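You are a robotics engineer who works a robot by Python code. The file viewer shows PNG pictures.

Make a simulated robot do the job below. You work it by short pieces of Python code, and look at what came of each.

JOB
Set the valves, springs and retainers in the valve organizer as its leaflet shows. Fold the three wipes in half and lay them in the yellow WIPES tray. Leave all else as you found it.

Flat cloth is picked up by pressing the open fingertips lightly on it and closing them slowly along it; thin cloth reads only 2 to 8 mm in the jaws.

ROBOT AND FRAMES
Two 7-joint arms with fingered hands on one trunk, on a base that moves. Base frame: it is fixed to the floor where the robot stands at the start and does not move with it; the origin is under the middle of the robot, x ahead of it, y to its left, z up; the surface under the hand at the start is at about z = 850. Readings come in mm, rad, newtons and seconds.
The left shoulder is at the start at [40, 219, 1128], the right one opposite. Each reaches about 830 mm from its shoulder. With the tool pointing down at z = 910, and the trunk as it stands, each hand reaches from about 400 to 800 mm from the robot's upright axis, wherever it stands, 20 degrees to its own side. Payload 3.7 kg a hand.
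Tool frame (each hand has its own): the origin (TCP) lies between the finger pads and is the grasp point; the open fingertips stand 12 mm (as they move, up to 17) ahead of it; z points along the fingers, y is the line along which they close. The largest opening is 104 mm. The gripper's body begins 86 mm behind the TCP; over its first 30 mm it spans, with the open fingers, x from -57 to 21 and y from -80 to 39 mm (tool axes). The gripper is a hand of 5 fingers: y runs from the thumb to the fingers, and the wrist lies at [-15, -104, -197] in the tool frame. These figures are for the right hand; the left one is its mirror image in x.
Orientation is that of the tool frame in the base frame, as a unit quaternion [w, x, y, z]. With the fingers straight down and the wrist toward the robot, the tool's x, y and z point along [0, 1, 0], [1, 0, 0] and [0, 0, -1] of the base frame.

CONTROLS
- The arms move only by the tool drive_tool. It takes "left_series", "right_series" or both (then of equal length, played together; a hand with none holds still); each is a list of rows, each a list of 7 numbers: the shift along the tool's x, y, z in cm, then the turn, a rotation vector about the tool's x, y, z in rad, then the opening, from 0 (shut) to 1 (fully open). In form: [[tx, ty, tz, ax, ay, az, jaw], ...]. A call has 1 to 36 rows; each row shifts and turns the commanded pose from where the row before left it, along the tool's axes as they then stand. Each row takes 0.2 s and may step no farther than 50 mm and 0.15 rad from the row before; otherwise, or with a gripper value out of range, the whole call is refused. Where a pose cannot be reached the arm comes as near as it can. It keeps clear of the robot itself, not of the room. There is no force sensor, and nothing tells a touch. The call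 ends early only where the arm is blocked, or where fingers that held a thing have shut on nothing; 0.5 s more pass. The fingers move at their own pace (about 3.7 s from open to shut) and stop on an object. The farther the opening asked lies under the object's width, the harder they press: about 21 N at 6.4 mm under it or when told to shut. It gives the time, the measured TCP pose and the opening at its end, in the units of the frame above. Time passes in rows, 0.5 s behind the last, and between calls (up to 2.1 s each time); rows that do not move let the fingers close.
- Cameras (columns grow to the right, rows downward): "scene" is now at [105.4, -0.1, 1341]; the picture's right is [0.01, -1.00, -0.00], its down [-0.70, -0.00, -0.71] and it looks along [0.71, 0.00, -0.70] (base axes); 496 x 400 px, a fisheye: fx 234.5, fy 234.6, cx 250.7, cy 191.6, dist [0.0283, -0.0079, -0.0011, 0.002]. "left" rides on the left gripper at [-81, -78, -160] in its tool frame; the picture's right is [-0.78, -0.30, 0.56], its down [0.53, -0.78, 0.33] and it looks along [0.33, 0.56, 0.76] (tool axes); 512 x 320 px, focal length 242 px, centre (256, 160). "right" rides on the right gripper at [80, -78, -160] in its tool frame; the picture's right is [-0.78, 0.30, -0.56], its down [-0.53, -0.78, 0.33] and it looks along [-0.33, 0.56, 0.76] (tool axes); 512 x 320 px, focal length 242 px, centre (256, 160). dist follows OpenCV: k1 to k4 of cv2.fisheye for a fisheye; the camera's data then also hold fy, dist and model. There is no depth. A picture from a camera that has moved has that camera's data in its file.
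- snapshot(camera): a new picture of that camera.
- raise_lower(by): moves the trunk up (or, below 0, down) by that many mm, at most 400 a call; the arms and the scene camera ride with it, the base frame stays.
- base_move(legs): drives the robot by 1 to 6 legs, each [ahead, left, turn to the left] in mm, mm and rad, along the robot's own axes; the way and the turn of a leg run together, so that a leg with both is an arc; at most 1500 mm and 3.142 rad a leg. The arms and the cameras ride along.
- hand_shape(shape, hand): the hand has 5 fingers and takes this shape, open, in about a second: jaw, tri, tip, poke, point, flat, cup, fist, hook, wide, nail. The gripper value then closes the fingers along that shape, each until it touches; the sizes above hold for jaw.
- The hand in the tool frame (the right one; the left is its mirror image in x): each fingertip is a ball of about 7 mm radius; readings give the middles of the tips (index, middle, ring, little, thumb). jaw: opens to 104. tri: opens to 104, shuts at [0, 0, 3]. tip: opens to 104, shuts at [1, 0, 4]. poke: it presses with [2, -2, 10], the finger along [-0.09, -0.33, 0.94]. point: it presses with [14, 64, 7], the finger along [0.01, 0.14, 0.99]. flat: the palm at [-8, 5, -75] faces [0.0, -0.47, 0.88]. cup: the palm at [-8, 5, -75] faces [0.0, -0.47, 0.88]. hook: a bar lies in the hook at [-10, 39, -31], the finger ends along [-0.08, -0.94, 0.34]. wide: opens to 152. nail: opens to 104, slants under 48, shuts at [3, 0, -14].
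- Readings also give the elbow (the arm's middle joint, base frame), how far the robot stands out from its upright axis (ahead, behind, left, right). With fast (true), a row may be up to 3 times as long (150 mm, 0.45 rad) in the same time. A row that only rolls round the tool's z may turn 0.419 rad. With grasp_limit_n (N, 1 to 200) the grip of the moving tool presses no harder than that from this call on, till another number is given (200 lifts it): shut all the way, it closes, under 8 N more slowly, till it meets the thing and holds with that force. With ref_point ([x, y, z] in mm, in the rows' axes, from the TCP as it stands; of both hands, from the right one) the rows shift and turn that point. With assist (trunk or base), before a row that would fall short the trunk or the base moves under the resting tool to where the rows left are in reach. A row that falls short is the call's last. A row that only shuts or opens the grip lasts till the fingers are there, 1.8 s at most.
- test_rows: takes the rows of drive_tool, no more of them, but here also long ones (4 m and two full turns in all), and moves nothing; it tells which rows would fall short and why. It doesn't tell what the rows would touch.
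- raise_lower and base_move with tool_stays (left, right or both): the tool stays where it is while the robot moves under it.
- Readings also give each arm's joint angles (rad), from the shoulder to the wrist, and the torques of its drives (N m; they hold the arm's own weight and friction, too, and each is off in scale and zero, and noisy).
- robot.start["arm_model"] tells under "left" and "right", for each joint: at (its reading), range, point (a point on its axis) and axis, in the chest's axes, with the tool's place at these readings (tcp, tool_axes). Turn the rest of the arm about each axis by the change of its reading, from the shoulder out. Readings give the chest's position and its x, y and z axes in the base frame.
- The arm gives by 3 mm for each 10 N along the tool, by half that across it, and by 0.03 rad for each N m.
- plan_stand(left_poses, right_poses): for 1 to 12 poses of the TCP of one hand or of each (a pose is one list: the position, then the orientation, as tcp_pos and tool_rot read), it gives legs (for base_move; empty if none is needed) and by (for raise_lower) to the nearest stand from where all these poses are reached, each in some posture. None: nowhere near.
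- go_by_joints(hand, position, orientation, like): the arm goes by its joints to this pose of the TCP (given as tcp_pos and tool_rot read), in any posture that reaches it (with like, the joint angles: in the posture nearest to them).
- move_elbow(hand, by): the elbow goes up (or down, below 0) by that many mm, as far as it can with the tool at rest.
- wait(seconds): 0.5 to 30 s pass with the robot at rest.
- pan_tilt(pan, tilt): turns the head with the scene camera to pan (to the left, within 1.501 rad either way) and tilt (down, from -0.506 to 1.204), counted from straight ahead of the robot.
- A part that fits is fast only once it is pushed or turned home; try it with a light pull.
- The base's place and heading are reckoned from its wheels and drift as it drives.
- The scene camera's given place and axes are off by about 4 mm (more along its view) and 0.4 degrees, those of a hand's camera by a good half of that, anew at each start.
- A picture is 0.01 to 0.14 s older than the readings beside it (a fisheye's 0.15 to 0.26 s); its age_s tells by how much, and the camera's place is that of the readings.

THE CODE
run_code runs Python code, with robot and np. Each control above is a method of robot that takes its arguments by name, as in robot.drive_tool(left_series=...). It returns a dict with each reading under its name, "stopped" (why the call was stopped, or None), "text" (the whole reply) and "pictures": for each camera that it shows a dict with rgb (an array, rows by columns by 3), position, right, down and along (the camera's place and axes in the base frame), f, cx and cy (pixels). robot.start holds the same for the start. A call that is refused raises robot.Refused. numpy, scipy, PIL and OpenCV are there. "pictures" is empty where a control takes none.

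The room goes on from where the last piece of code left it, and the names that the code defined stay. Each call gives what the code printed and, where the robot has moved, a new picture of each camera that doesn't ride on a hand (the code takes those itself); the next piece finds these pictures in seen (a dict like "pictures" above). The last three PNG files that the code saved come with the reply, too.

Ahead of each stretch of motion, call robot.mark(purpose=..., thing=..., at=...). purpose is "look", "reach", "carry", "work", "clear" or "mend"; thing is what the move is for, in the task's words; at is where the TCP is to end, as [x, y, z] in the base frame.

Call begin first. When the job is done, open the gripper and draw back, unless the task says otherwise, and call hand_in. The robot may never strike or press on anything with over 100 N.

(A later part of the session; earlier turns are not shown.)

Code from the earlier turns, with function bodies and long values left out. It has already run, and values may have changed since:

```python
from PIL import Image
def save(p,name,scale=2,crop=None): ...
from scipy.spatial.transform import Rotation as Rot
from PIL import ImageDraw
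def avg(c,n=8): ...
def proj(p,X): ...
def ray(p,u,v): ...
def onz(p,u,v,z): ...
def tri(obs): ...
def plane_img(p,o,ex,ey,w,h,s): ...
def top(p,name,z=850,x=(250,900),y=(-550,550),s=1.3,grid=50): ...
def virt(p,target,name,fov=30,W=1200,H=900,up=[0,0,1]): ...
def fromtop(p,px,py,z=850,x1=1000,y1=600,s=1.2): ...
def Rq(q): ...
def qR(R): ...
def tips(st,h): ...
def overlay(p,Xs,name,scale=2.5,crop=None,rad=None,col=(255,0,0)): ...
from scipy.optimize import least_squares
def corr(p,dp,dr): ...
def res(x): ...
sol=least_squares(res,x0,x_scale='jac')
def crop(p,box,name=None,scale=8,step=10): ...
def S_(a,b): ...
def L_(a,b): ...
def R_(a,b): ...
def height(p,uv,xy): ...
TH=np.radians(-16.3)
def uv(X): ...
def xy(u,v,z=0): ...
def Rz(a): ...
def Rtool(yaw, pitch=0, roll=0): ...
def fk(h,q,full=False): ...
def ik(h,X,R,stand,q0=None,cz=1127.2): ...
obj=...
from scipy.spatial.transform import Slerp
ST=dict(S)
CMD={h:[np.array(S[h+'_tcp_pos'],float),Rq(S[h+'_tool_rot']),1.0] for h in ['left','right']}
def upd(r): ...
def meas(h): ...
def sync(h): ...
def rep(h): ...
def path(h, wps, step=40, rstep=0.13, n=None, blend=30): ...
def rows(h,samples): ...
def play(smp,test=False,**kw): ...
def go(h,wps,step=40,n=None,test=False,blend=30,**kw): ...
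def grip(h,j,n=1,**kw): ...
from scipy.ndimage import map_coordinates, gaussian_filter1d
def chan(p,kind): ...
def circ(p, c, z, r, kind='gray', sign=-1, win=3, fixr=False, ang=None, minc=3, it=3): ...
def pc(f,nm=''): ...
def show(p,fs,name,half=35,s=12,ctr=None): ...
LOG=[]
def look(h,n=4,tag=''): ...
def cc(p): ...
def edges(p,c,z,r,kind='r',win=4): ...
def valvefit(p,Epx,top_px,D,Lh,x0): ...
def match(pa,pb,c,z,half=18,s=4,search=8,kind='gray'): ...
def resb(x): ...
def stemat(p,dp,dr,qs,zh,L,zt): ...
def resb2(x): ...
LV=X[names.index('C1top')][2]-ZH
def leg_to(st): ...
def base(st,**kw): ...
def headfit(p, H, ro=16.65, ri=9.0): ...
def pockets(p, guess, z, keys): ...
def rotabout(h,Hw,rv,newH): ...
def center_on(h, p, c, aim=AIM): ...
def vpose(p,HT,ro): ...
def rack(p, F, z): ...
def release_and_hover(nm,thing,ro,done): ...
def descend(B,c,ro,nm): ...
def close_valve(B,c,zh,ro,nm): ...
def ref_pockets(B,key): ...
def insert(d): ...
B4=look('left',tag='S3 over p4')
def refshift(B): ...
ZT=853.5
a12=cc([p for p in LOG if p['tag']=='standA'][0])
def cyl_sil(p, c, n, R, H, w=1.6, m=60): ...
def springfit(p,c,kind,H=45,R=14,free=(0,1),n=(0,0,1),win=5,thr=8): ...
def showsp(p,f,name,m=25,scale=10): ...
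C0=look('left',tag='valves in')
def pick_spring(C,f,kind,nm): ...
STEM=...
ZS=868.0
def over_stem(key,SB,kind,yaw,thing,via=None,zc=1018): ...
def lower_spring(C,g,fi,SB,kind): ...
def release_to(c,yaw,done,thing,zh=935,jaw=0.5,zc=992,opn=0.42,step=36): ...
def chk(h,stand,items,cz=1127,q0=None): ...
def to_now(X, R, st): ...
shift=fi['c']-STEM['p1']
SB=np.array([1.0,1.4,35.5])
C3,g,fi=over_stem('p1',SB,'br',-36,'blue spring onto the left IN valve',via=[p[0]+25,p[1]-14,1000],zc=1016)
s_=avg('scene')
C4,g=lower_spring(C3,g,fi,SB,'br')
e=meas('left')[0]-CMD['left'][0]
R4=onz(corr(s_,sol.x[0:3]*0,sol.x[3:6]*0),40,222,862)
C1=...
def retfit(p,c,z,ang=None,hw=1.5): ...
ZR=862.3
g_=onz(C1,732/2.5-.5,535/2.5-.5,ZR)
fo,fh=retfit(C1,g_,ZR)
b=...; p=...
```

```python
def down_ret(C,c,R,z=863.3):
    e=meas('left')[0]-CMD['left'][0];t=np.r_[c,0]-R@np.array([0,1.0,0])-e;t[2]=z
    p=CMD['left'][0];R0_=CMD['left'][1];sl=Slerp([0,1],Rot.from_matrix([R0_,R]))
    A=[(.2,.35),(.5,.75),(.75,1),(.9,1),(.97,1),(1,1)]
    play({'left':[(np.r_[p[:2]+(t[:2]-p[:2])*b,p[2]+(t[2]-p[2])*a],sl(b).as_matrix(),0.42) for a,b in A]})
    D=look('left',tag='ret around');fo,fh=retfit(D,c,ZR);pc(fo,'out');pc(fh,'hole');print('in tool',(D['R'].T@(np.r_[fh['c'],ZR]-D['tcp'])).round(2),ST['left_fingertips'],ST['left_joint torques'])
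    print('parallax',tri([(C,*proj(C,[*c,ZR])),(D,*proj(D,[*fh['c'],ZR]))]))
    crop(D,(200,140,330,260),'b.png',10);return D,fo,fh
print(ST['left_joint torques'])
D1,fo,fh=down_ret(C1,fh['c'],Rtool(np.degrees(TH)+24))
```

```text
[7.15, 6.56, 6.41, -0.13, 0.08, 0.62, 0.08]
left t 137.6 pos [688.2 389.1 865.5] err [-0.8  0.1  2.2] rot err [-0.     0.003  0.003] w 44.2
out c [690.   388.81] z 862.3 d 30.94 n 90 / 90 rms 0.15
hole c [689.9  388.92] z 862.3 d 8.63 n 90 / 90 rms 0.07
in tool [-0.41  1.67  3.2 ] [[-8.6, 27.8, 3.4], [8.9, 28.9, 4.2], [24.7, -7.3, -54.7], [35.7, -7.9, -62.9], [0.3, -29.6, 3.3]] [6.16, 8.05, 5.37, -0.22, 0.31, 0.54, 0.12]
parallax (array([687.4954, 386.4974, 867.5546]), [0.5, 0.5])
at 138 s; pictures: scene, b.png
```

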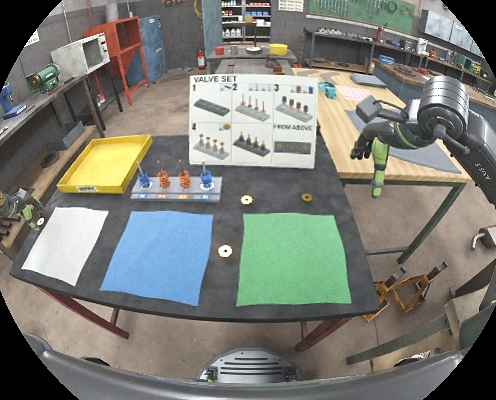

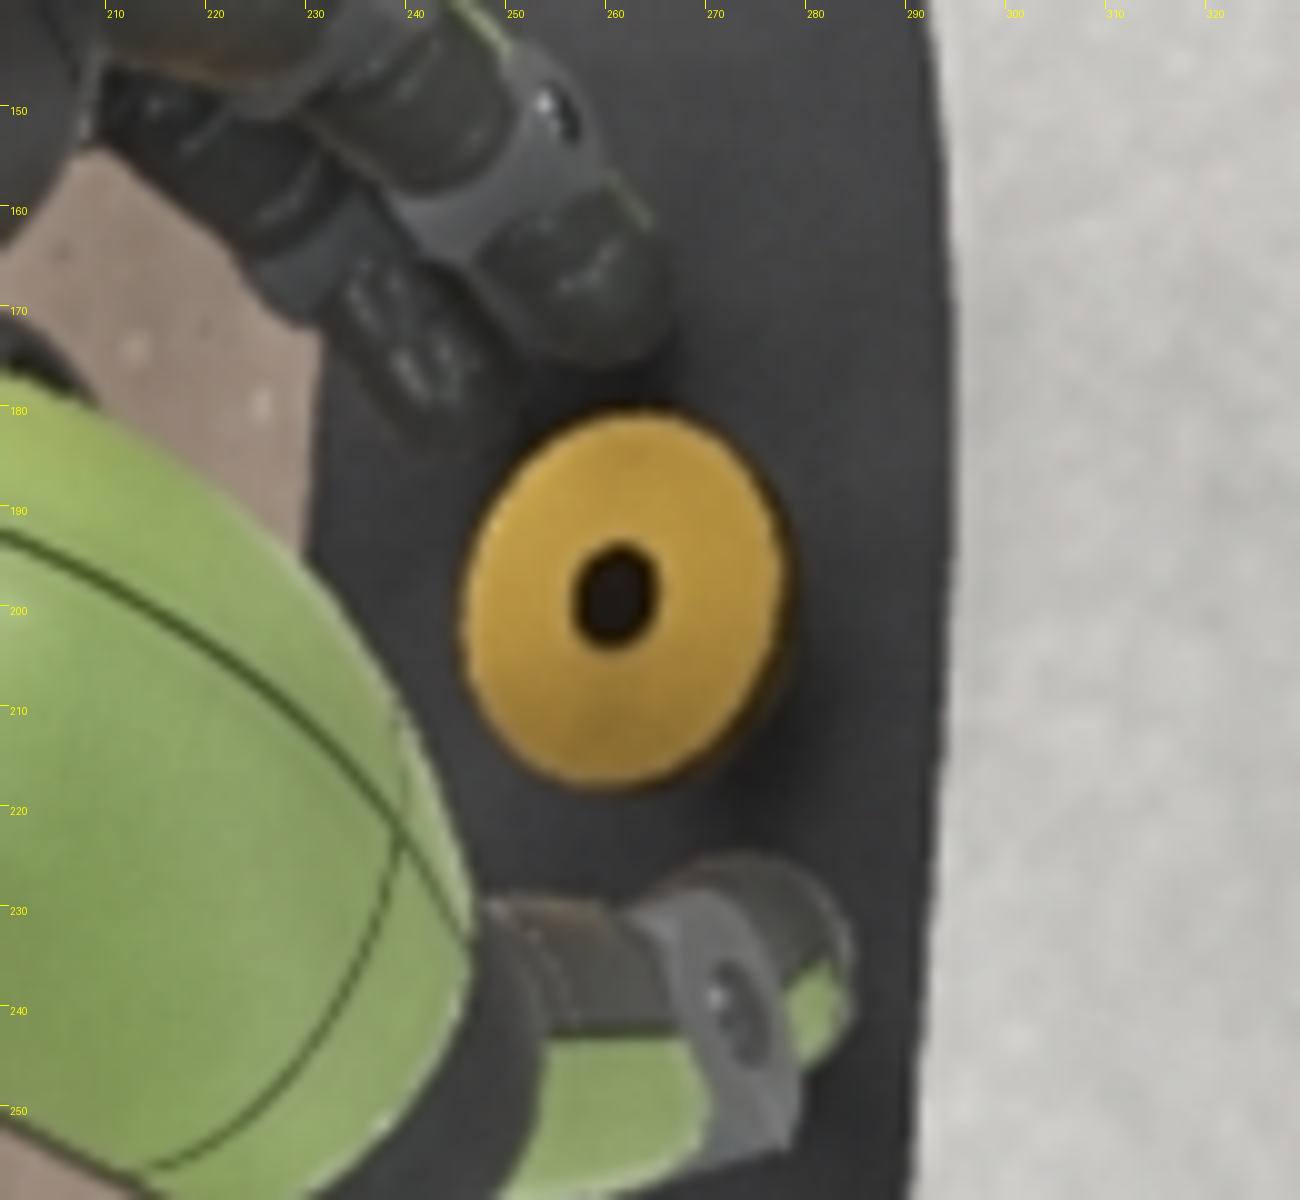

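```python
R=CMD['left'][1];p=CMD['left'][0]+R@np.array([-0.8,0,0])+[0,0,0.5]
play({'left':[(p,R,0.33),(p,R,0.0),(p,R,0.0)]},grasp_limit_n=6)
D2=look('left',tag='R4 grip');ZR=863.8
fo,fh=retfit(D2,fh['c'],ZR);pc(fo,'out');pc(fh,'hole');RT=D2['R'].T@(np.r_[fh['c'],ZR]-D2['tcp']);print(RT.round(2),ST['left_fingertips'])
crop(D2,(200,140,330,260),'b.png',10)
```

```text
left t 140.2 pos [688.1 388.3 866.4] err [-1.   0.1  2.6] rot err [0.    0.    0.003] w 24.4
out c [687.72 389.86] z 863.8 d 30.46 n 65 / 90 rms 0.16
hole c [687.62 389.87] z 863.8 d 8.47 n 90 / 90 rms 0.08
[ 1.62 -0.26  2.6 ] [[-9.1, 16.1, 3.9], [9.4, 19.1, 3.3], [23.7, -6.4, -60.8], [35.7, -7.9, -66.9], [-0.1, -21.3, 3.0]]
at 140 s; pictures: scene, b.png
```

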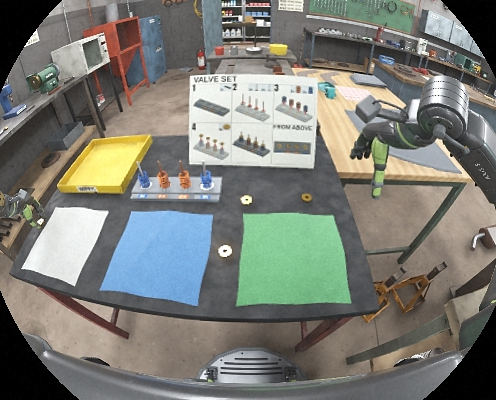

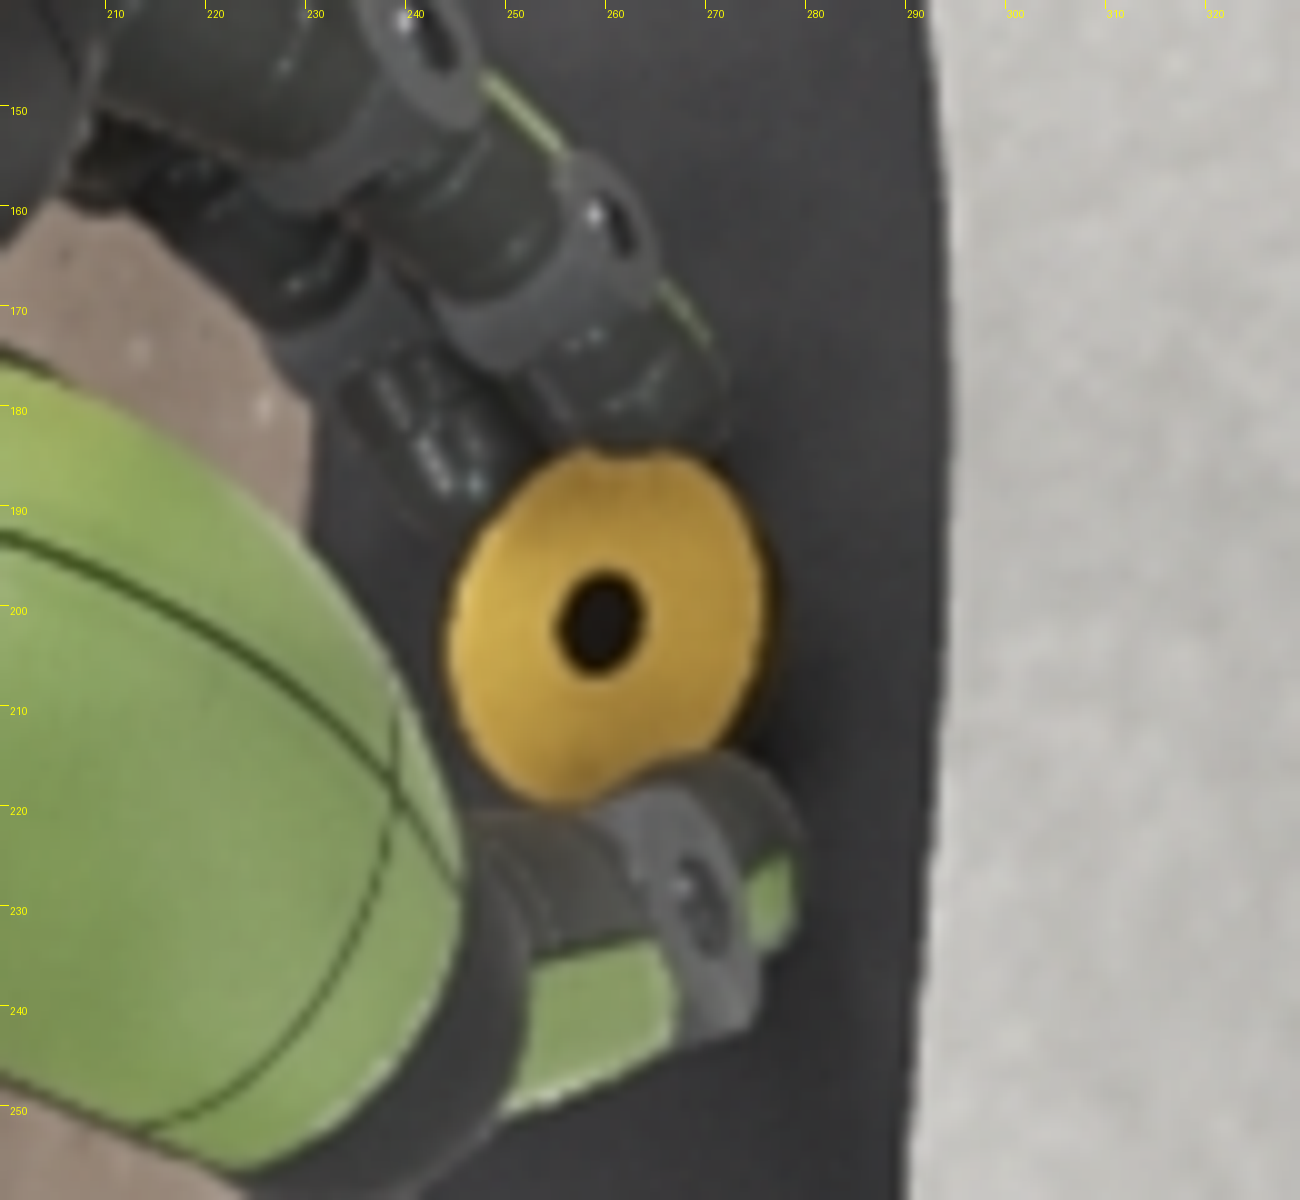

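```python
def ret_pose(p,RT):
    # flange pose from its outline (fixed size) and the hole
    c=p['tcp']+p['R']@RT;fo,fh=retfit(p,c,c[2]);pc(fo,'out');pc(fh,'hole')
    H=np.r_[fh['c'],c[2]];print('hole in tool',(p['R'].T@(H-p['tcp'])).round(2))
    E=proj(p,np.c_[fo['E'],np.full(len(fo['E']),c[2])]);rays=np.array([ray(p,*e) for e in E]);o=p['position']
    def f(x):
        n=np.array([x[3],x[4],1.]);n/=np.linalg.norm(n);X=o+rays*(((x[:3]-o)@n)/(rays@n))[:,None]
        return np.r_[(np.linalg.norm(X-x[:3],axis=1)-15.25)/0.15/2,(proj(p,x[:3])-proj(p,H))/0.3,x[3:]/0.1]
    s=least_squares(f,[*H,0,0],loss='soft_l1');print('free fit: dz',round(s.x[2]-c[2],2),'tilt',s.x[3:].round(3))
    return H,s.x[3:]
def carry_ret(key,RT,yaw,thing,via=None,right=None):
    p=CMD['left'][0];R=Rtool(yaw);c=np.r_[STEM[key],0]-R@np.r_[RT[:2],0]
    robot.mark(purpose='carry',thing=thing,at=[float(c[0]),float(c[1]),920])
    R1=CMD['left'][1];smp=[(p+[0,0,a],R1,0.0) for a in (5,13,25)]
    old=CMD['left'];CMD['left']=[p+[0,0,25],R1,0.0]
    d=c-p;d[2]=0;d/=np.linalg.norm(d)
    smp+=path('left',[(np.r_[p[:2]+d[:2]*35,990] if via is None else via,None,0.0),([c[0],c[1],992],R,0.0)],step=30,blend=50);CMD['left']=old
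    play({'left':smp});C=look('left',tag='ret over '+key);H,t=ret_pose(C,RT)
    overlay(C,[[*STEM[key],ZS+LV],[*STEM[key],ZS+44]],'b.png',rad=2.75,scale=10,crop=(215,150,345,260));save(C,'a.png',2.5);return C,H,t
D3,H,tl=carry_ret('p1',RT,-36,'retainer onto the left IN valve')
```

```text
left t 144.8 pos [746.9 -21.4 993.2] err [-0.4 -1.4  1.2] rot err [ 0.001 -0.002  0.003] w 24.4
out c [747.02 -20.35] z 990.602658835828 d 28.55 n 49 / 90 rms 0.2
hole c [747.01 -19.74] z 990.602658835828 d 8.4 n 90 / 90 rms 0.12
hole in tool [ 1.4  -0.89  2.6 ]
free fit: dz -10.03 tilt [0.01  0.033]
at 145 s; pictures: scene, b.png, a.png
```

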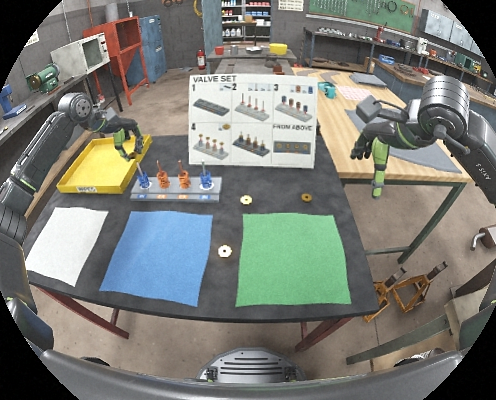

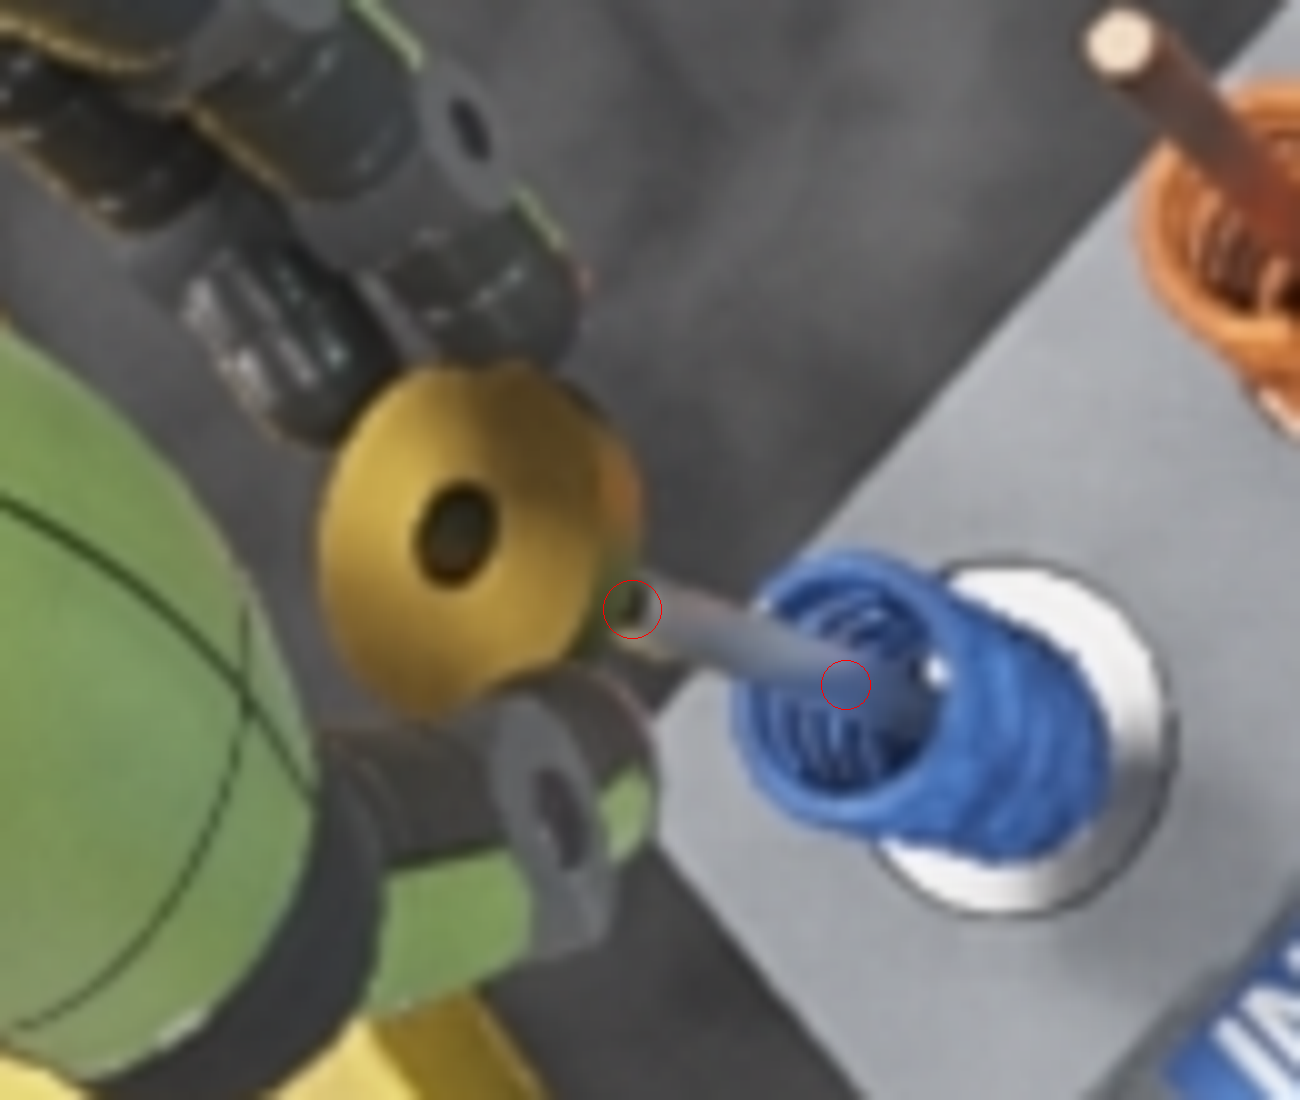

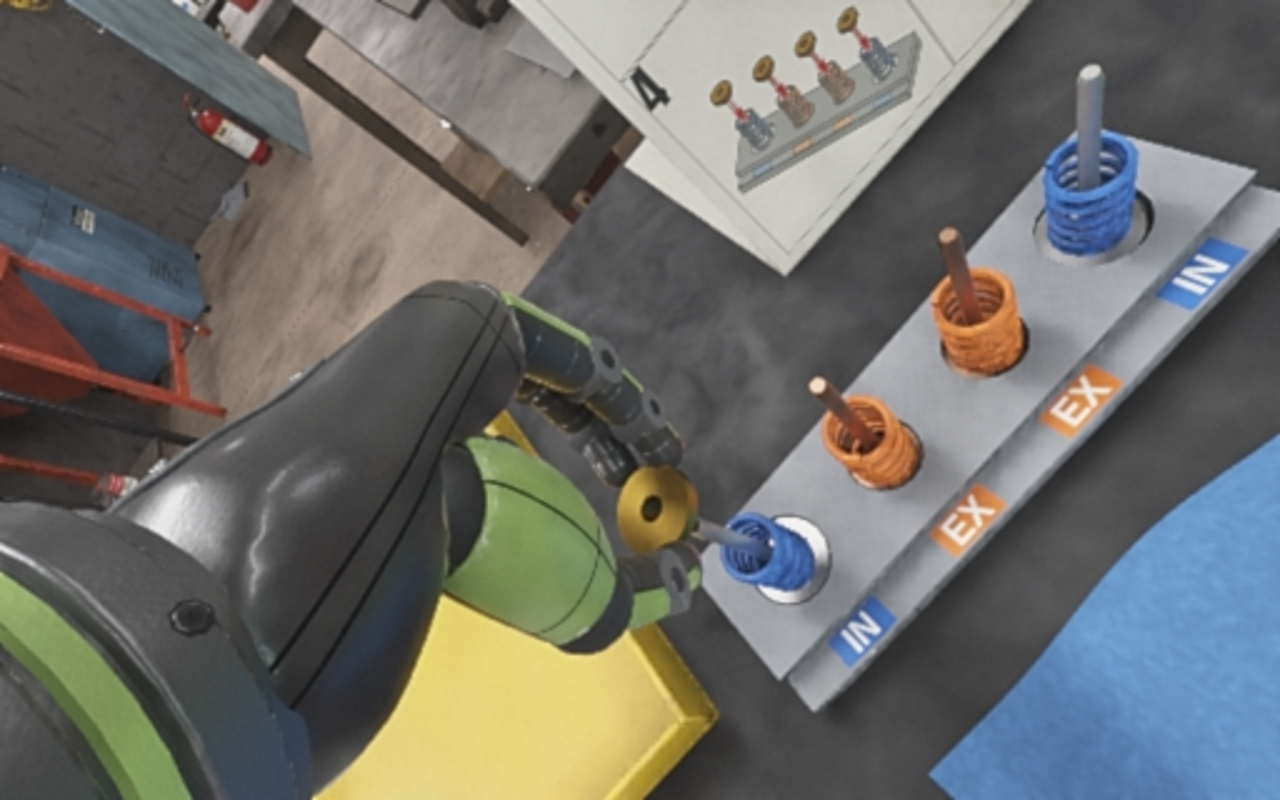

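```python
D3=look('left',12,tag='ret over p1 b')
def crop2(p,box,name,scale=20,gain=1.0,pts=None):
    q=dict(p);q['rgb']=np.clip(255*(np.array(p['rgb'])/255.)**gain,0,255).astype(np.uint8);im=crop(q,box,None,scale,5);d=ImageDraw.Draw(im)
    if pts is not None:
        for e in pts: a,b=(np.array(e)-box[:2]+.5)*scale;d.ellipse([a-1.5,b-1.5,a+1.5,b+1.5],fill=(255,0,0))
    im.save(name)
crop2(D3,(238,176,298,230),'a.png',20,0.6);crop2(D2,(238,176,298,230),'b.png',20,0.6)
s_=avg('scene',12);crop(s_,(115,135,160,195),'c.png',18)
```

```text
at 145 s; pictures: a.png, b.png, c.png
```

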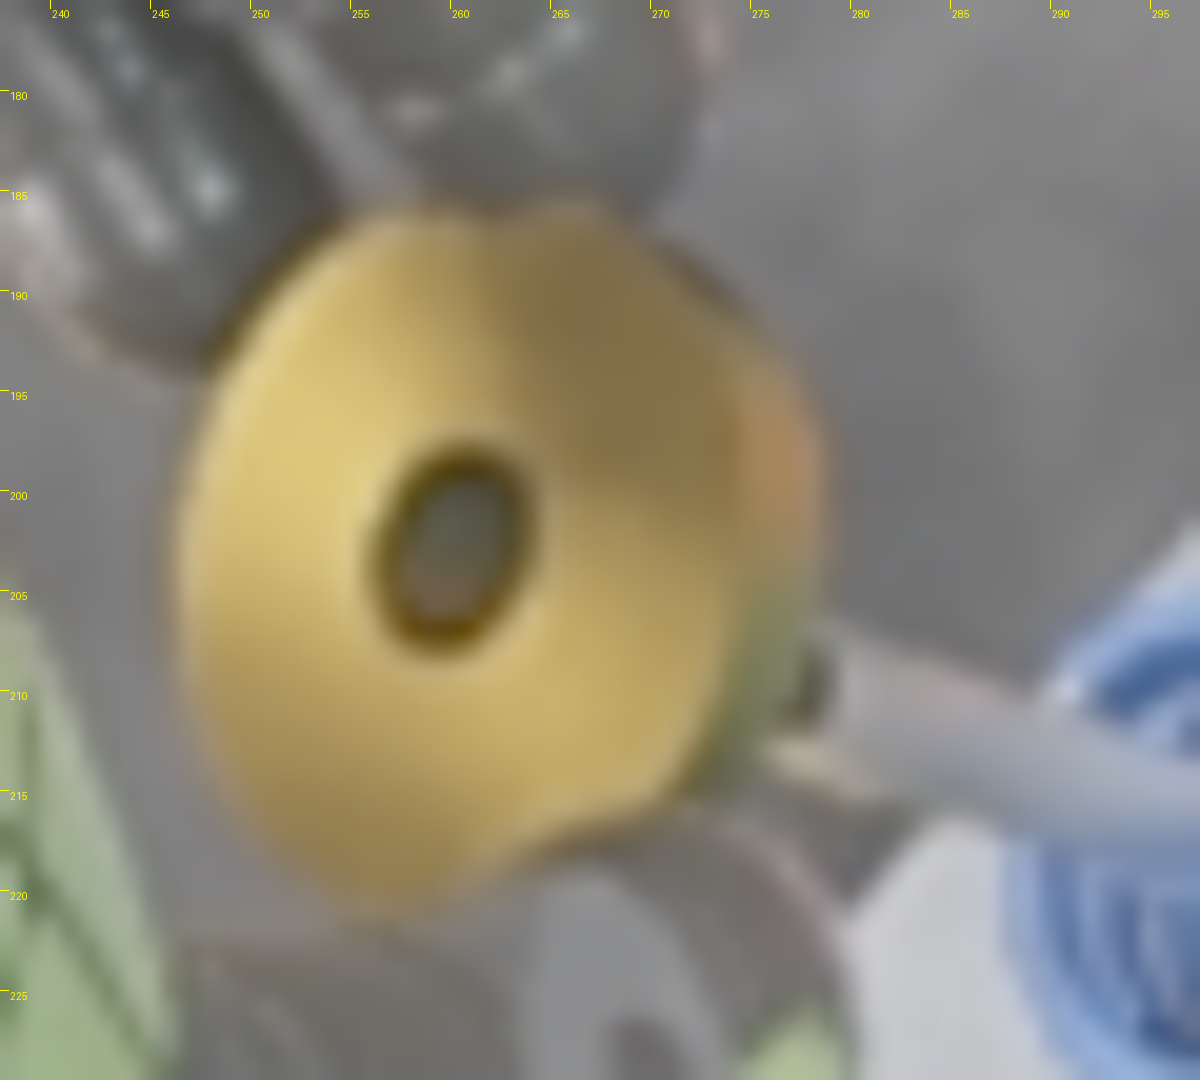

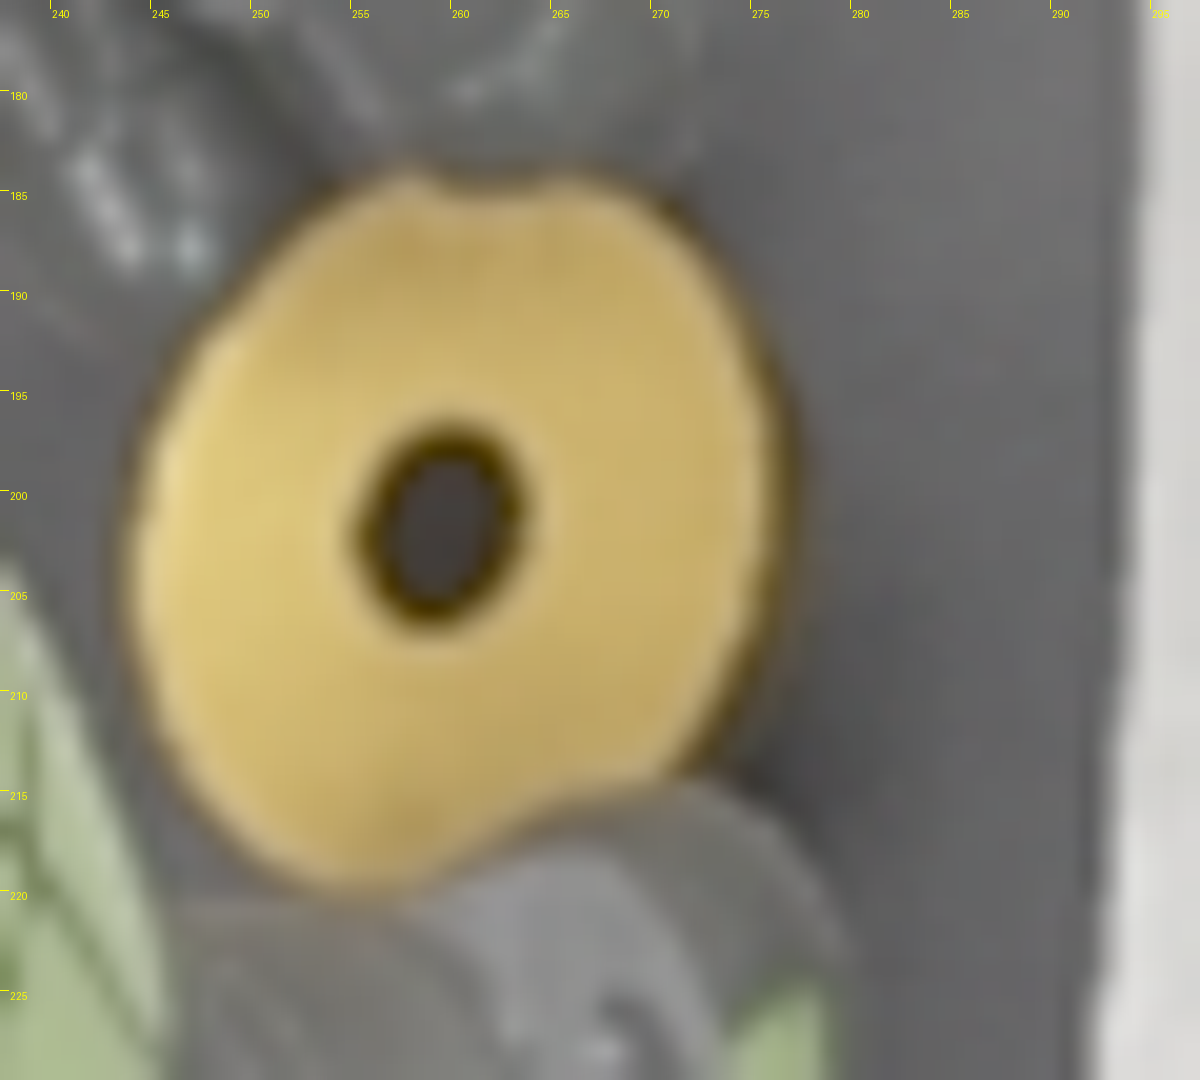

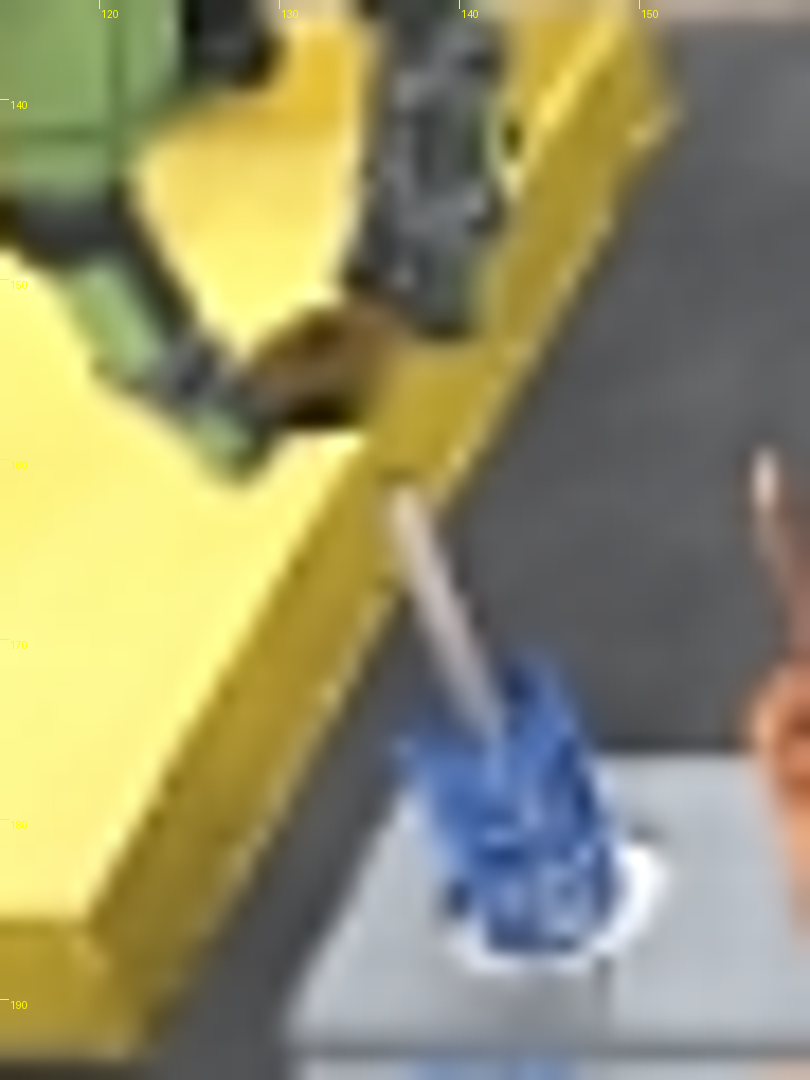

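```python
def circle3d(p,E,hc,c0,Rr=15.25,zprior=None):
    rays=np.array([ray(p,*e) for e in E]);o=p['position']
    def f(x):
        n=np.array([x[3],x[4],1.]);n/=np.linalg.norm(n);X=o+rays*(((x[:3]-o)@n)/(rays@n))[:,None]
        r=np.r_[(np.linalg.norm(X-x[:3],axis=1)-Rr)/0.25,(proj(p,x[:3])-hc)/0.2]
        return r if zprior is None else np.r_[r,(x[2]-c0[2])/zprior]
    s=least_squares(f,[*c0,0,0],loss='soft_l1');sd=np.sqrt(np.diag(np.linalg.inv(s.jac.T@s.jac)))
    print('centre',s.x[:3].round(2),'tool',(p['R'].T@(s.x[:3]-p['tcp'])).round(2),'n',s.x[3:].round(3),'n tool',(p['R'].T@[s.x[3],s.x[4],1]).round(3),'sd',sd.round(3),'cost',round(s.cost,1));return s.x
cv=lambda L:np.array(L)/20-.5+[238,176]
E3=cv([(350,215),(270,290),(215,370),(180,460),(166,560),(178,680),(225,790),(300,890),(380,935),(690,760),(720,670),(738,560),(742,450),(735,370),(690,275),(620,215)])
E2=cv([(330,200),(230,310),(160,410),(125,550),(145,700),(230,840),(330,898),(690,750),(745,620),(768,480),(750,350),(690,230)])
x2=circle3d(D2,E2,cv((443,527)),D2['tcp']+D2['R']@RT);x3=circle3d(D3,E3,cv((453,552)),H)
x3=circle3d(D3,E3,cv((453,552)),H,zprior=1.0)
print(ST['left_fingertips'])
# stems seen in this picture
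for k,(a,b) in dict(p2=(819,386),p3=(949,237),p4=(1091,73)).items(): print(k,onz(D3,a/2.5-.5,b/2.5-.5,ZS+LV).round(1),STEM[k].round(1))
fh_=circ(D3,STEM['p1'],ZS,20.1,'r',ang=[(115,300)]);pc(fh_,'p1 head')
```

```text
centre [686.13 387.75 867.78] tool [-0.28 -2.03 -1.38] n [ 0.014 -0.007] n tool [-0.009  0.013 -1.   ] sd [0.867 1.215 2.121 0.024 0.028] cost 4.7
centre [745.55 -20.03 993.18] tool [ 0.32 -1.89  0.02] n [0.071 0.12 ] n tool [ 0.14  -0.012 -1.   ] sd [1.215 0.23  1.742 0.018 0.02 ] cost 8.1
centre [746.85 -19.83 991.31] tool [ 1.24 -0.96  1.89] n [0.055 0.111] n tool [ 0.124 -0.019 -1.   ] sd [0.783 0.184 1.109 0.015 0.02 ] cost 8.8
[[-9.1, 16.1, 3.9], [9.1, 20.2, 2.4], [25.7, -5.8, -60.8], [36.8, -7.2, -66.9], [-0.2, -22.1, 3.9]]
p2 [729.1 -83.6 958.5] [730.4 -80.7]
p3 [ 710.8 -146.8  958.5] [ 711.1 -143.8]
p4 [ 692.5 -210.7  958.5] [ 691.9 -207.1]
p1 head c [748.93 -18.91] z 868.0 d 40.56 n 54 / 62 rms 0.18
at 145 s; pictures: none, as the robot has not moved
```

```python
ZTOP=ZS+LV
RT=RT.copy();RT[2]=3.0
Hc=onz(D3,*cv((453,552)),(D3['tcp']+D3['R']@RT)[2]);RT=D3['R'].T@(Hc-D3['tcp']);print(RT)
n=np.array([0.058,0.112,1]);n/=np.linalg.norm(n);rv=np.cross(n,[0,0,1])
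p,R=rotabout('left',Hc,rv,np.array([748.6,-18.8,ZTOP+9+4]))
go('left',[(p,R,0.0)],n=4)
D4=look('left',10,tag='ret at stem')
def stemline(p,c,z0,z1,kind='gray'):
    # strip across the stem, perpendicular to the view, for reading its side offset
    a=np.r_[c,0]-p['position'];a[2]=0;a/=np.linalg.norm(a);b=np.array([a[1],-a[0],0])
    im=plane_img(p,np.r_[c,z1]-b*12,b,[0,0,-1],24,z1-z0,20);im=Image.fromarray(im);d=ImageDraw.Draw(im)
    for s in(-2.8,2.8): d.line([((12+s)*20,0),((12+s)*20,im.height)],fill=(255,0,0))
    return im,a,b
c=D4['tcp']+D4['R']@RT;fh=circ(D4,c,c[2],4.25,'r',sign=1,win=1.5);pc(fh,'hole');print((D4['R'].T@(np.r_[fh['c'],c[2]]-D4['tcp'])).round(2))
fh_=circ(D4,STEM['p1'],ZS,20.1,'r',ang=[(115,300)]);pc(fh_,'p1 head')
im,a,b=stemline(D4,fh_['c'],ZS+35,ZTOP);im.save('a.png');print(a,b)
crop2(D4,(235,176,335,240),'b.png',13,0.7)
```

```text
[ 1.5733 -0.8504  2.9994]
left t 146.1 pos [748.2 -20.1 974. ] err [-0.4 -0.7  0.8] rot err [ 0.     0.002 -0.003] w 24.4
hole c [748.85 -18.23] z 971.23399099128 d 8.41 n 90 / 90 rms 0.13
[ 1.54 -0.52  2.99]
p1 head c [748.73 -18.47] z 868.0 d 40.34 n 53 / 62 rms 0.17
[0.9593 0.2825 0.    ] [ 0.2825 -0.9593  0.    ]
at 146 s; pictures: scene, a.png, b.png
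```

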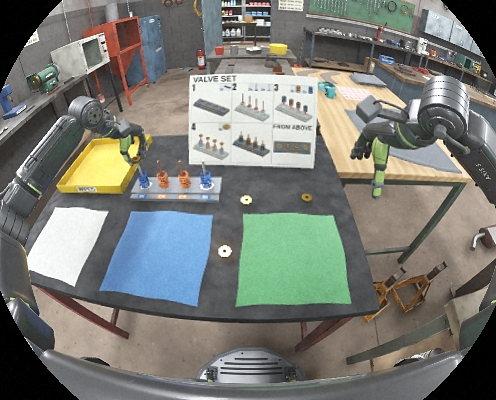

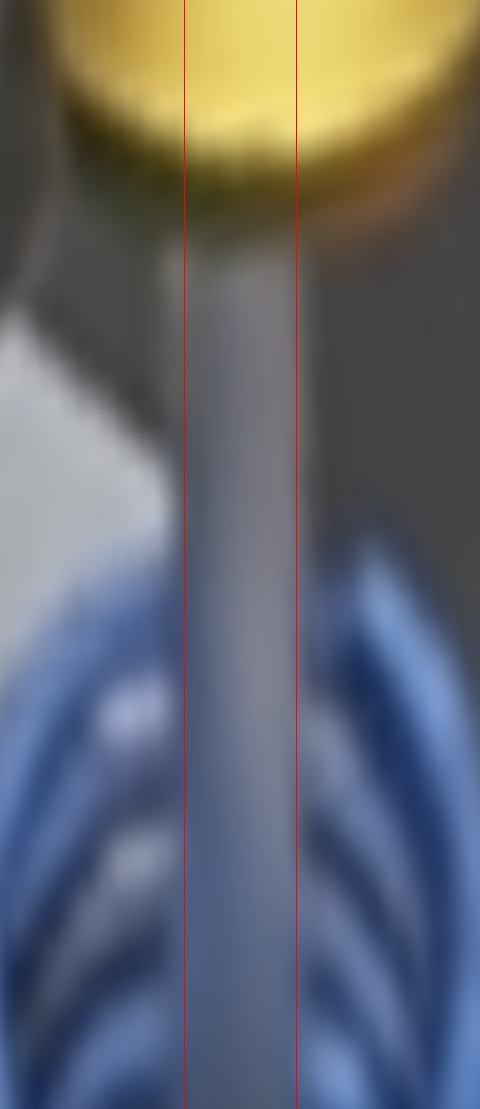

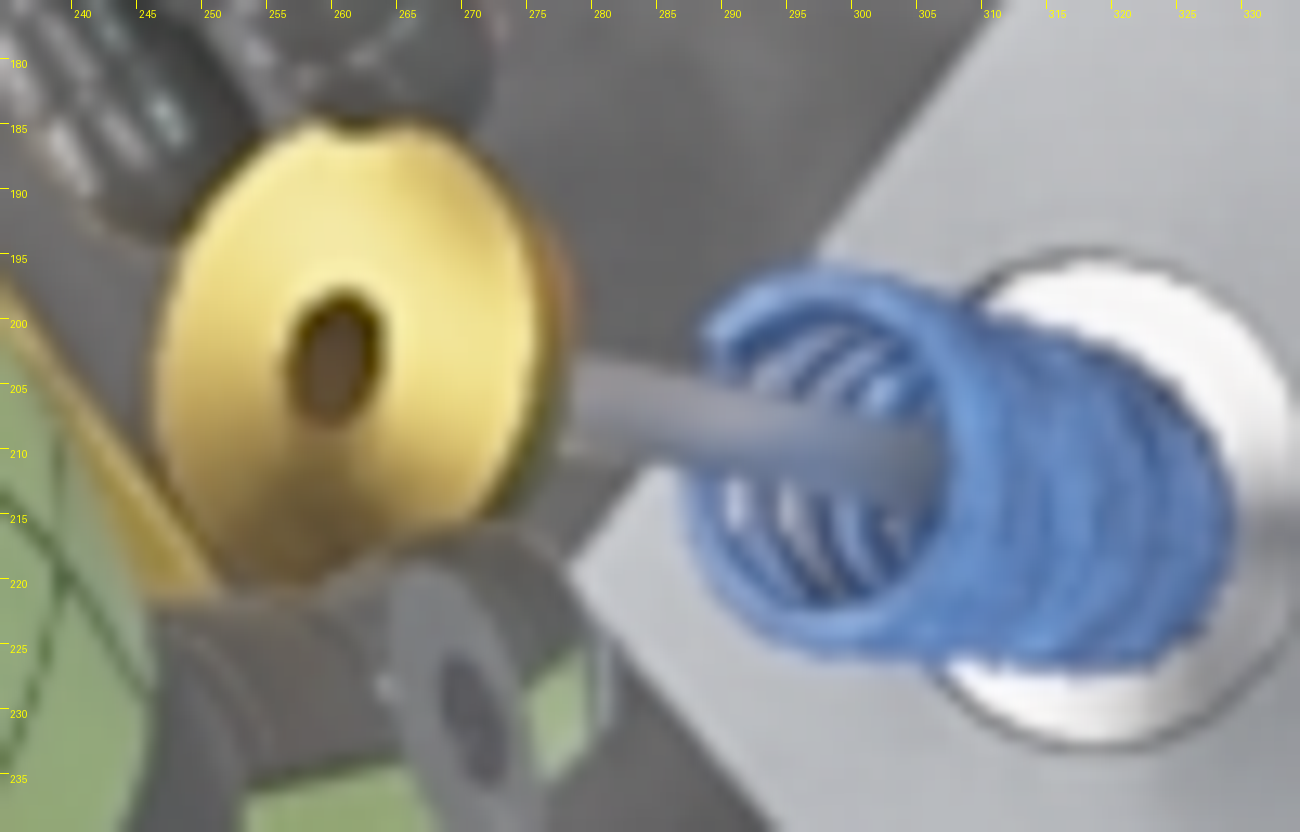

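```python
def rimfit(p,c,n0=(0,0),kind='r',Rr=15.3,zprior=1.0):
    # rim edge points along the normals of the projected circle, refitted a few times
    I=chan(p,kind);x=np.array([*c,*n0],float);fh=circ(p,c,c[2],4.25,'r',sign=1,win=1.8);hc=proj(p,[*fh['c'],c[2]]);x[:2]=fh['c'];o=p['position']
    th=np.radians(np.arange(0,360,4.))
    for it in range(3):
        n=np.array([x[3],x[4],1.]);n/=np.linalg.norm(n);a=np.cross(n,[1,0,0]);a/=np.linalg.norm(a);b=np.cross(n,a);Dd=np.outer(np.cos(th),a)+np.outer(np.sin(th),b)
        w=2.5 if it==0 else 1.3;rr=np.arange(Rr-w,Rr+w,.05);q=proj(p,x[:3]+Dd[:,None]*rr[None,:,None])
        v=map_coordinates(I,[q[...,1],q[...,0]],order=3);g=-gaussian_filter1d(v,6,axis=1,order=1,mode='nearest')*20;i=g.argmax(1);ok=(g.max(1)>8)&(i>6)&(i<len(rr)-7)
        E=q[np.arange(len(th)),i][ok];rays=np.array([ray(p,*e) for e in E])
        def f(x):
            n=np.array([x[3],x[4],1.]);n/=np.linalg.norm(n);X=o+rays*(((x[:3]-o)@n)/(rays@n))[:,None]
            return np.r_[(np.linalg.norm(X-x[:3],axis=1)-Rr)/0.2,(proj(p,x[:3])-hc)/0.1,(x[2]-c[2])/zprior*2]
        s=least_squares(f,x,loss='cauchy');x=s.x
    inl=np.abs(s.fun[:len(E)])<2
    print('rim',x[:3].round(2),'dz',round(x[2]-c[2],2),'tilt',x[3:].round(3),'tool n',(p['R'].T@[x[3],x[4],1]).round(3),'n',inl.sum(),'hole px',hc.round(2))
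    return x,E[inl],hc
for p_,c_ in [(D1,np.array([689.9,388.9,863.8])),(D2,D2['tcp']+D2['R']@[1.6,-.3,2.6]),(D4,c)]:
    for zp in [1,100]: x,E,hc4=rimfit(p_,c_,zprior=zp)
crop2(D4,(238,176,298,230),'a.png',20,0.7,pts=E)
d=fh_['c']-fh['c'];print(d)
```

```text
rim [689.98 388.98 862.19] dz -1.61 tilt [-0.022 -0.003] tool n [ 0.001 -0.025 -1.   ] n 90 hole px [261.02 199.15]
rim [690.02 389.03 862.11] dz -1.69 tilt [-0.023 -0.004] tool n [-0.    -0.026 -1.   ] n 90 hole px [261.02 199.15]
rim [688.88 391.41 861.12] dz -2.68 tilt [ 0.021 -0.028] tool n [-0.031  0.017 -1.   ] n 72 hole px [259.56 201.84]
rim [689.03 391.62 860.75] dz -3.05 tilt [ 0.021 -0.032] tool n [-0.035  0.016 -1.   ] n 72 hole px [259.56 201.84]
rim [751.41 -17.79 968.07] dz -3.17 tilt [ 0.   -0.04] tool n [ 0.091  0.003 -0.997] n 65 hole px [260.28 203.06]
rim [751.63 -17.75 967.79] dz -3.45 tilt [-0.002 -0.041] tool n [ 0.089  0.002 -0.997] n 68 hole px [260.28 203.06]
[-0.1194 -0.2388]
at 146 s; pictures: a.png
```

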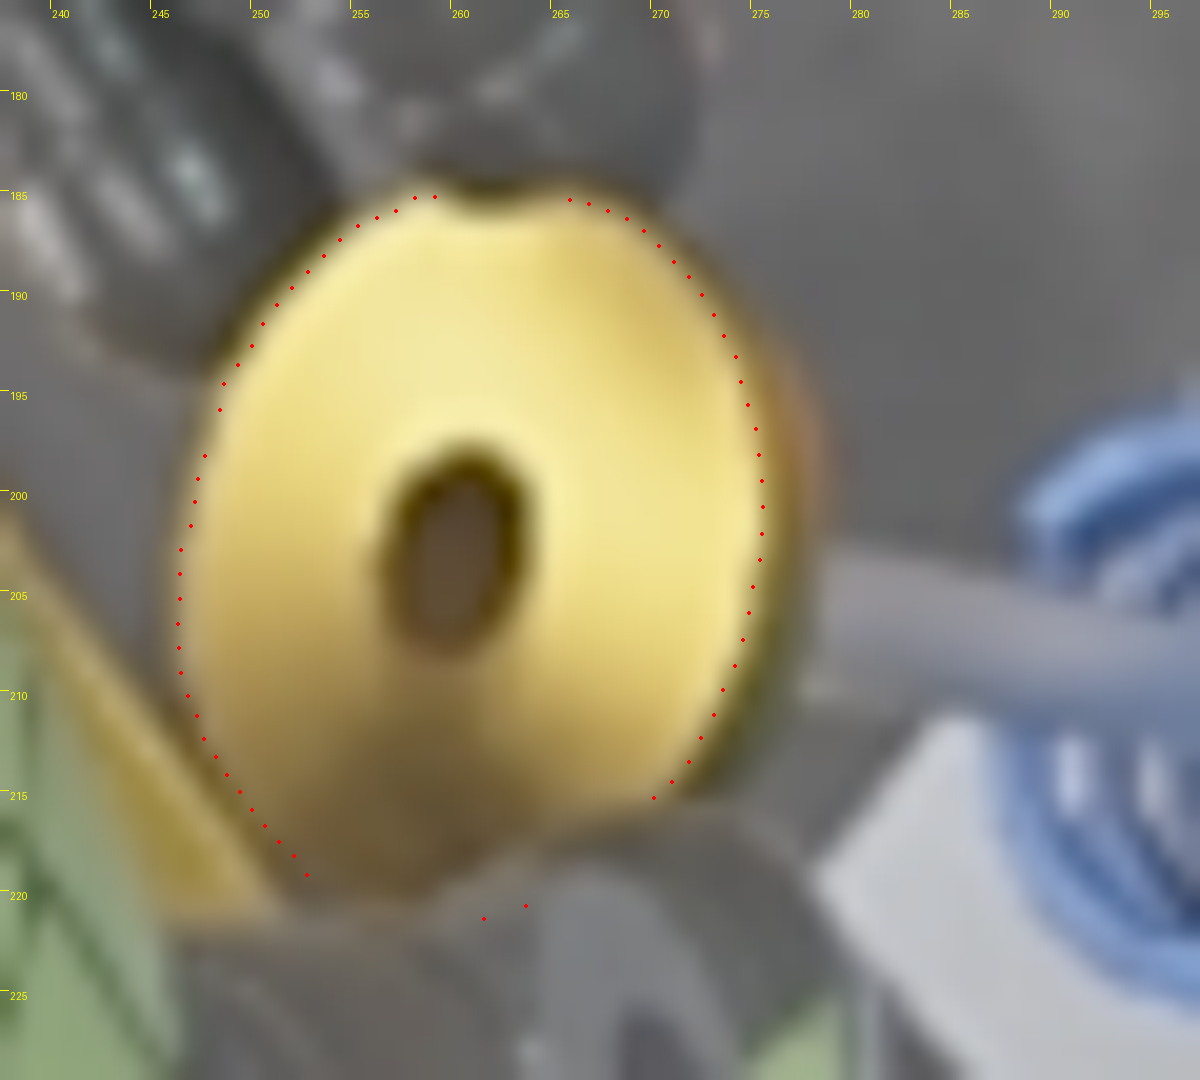

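```python
p=CMD['left'][0]+[-0.1,-0.4,0];R=CMD['left'][1]
play({'left':[(p-[0,0,a],R,0.0) for a in (1.5,3.5,5.5,8)]})
D5=look('left',8,tag='ret threading')
c=D5['tcp']+D5['R']@RT;x,E,hc=rimfit(D5,c,Rr=15.03)
fh_=circ(D5,STEM['p1'],ZS,20.1,'r',ang=[(115,300)]);pc(fh_,'p1 head')
crop2(D5,(235,176,335,240),'b.png',13,0.7)
```

```text
left t 147.1 pos [747.5 -20.3 966.8] err [-1.  -0.5  1.6] rot err [ 0.     0.002 -0.001] w 24.4
rim [747.97 -18.37 964.43] dz 0.4 tilt [ 0.014 -0.043] tool n [ 0.096  0.016 -0.996] n 70 hole px [260.47 203.16]
p1 head c [749.36 -18.22] z 868.0 d 40.44 n 47 / 62 rms 0.17
at 147 s; pictures: scene, b.png
```

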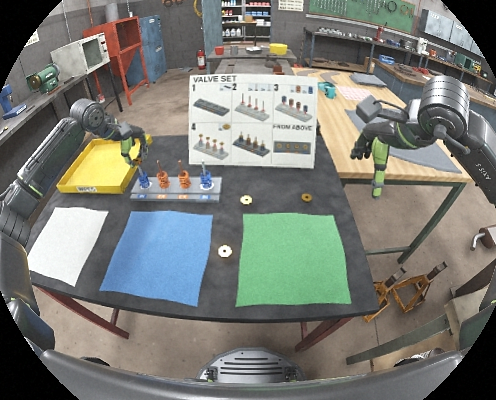

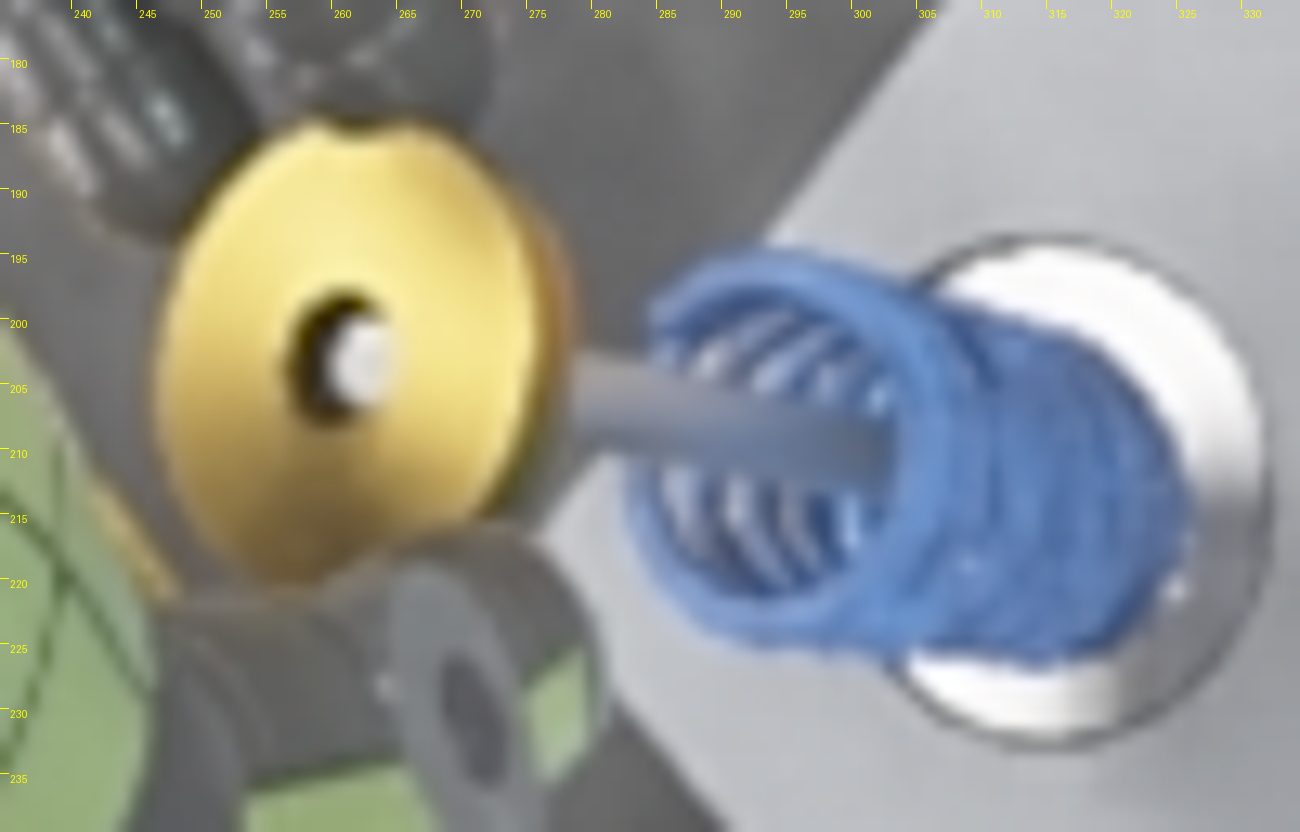

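```python
for k,kind,p_ in [('p1','br',D3),('p2','rb',D3),('p3','rb',D3),('p4','br',D3)]:
    c0=STEM[k]+([0,0] if k=='p1' else [0,-3]);g=springfit(p_,[*c0,ZS],kind,R=15,H=44.5);print(k,g['x'][:2].round(1),g['n'],g['N'])
p=CMD['left'][0]+[0.7,0,0];R=CMD['left'][1];dz=x[2]-(ZS+44.5+9+1.5);print(dz)
play({'left':[(p-[0,0,dz*a],R,0.0) for a in (.08,.25,.47,.69,.88,1.0)]})
D6=look('left',8,tag='ret above spring')
c=D6['tcp']+D6['R']@RT;x,E,hc=rimfit(D6,c,Rr=15.03)
crop2(D6,(215,165,335,245),'b.png',11,0.7)
s_=avg('scene',10);crop(s_,(120,150,165,200),'c.png',18)
```

```text
p1 [748.7 -18.2] 75 113
p2 [728.6 -82.5] 109 116
p3 [ 710.1 -146.7] 108 128
p4 [ 692.9 -210.4] 137 147
41.43405741063941
left t 148.7 pos [749.  -20.1 924.7] err [-0.2 -0.3  0.9] rot err [ 0.     0.002 -0.001] w 24.4
rim [749.79 -18.48 921.98] dz 0.05 tilt [-0.011 -0.055] tool n [ 0.072  0.003 -0.999] n 55 hole px [260.08 203.47]
at 149 s; pictures: scene, b.png, c.png
```

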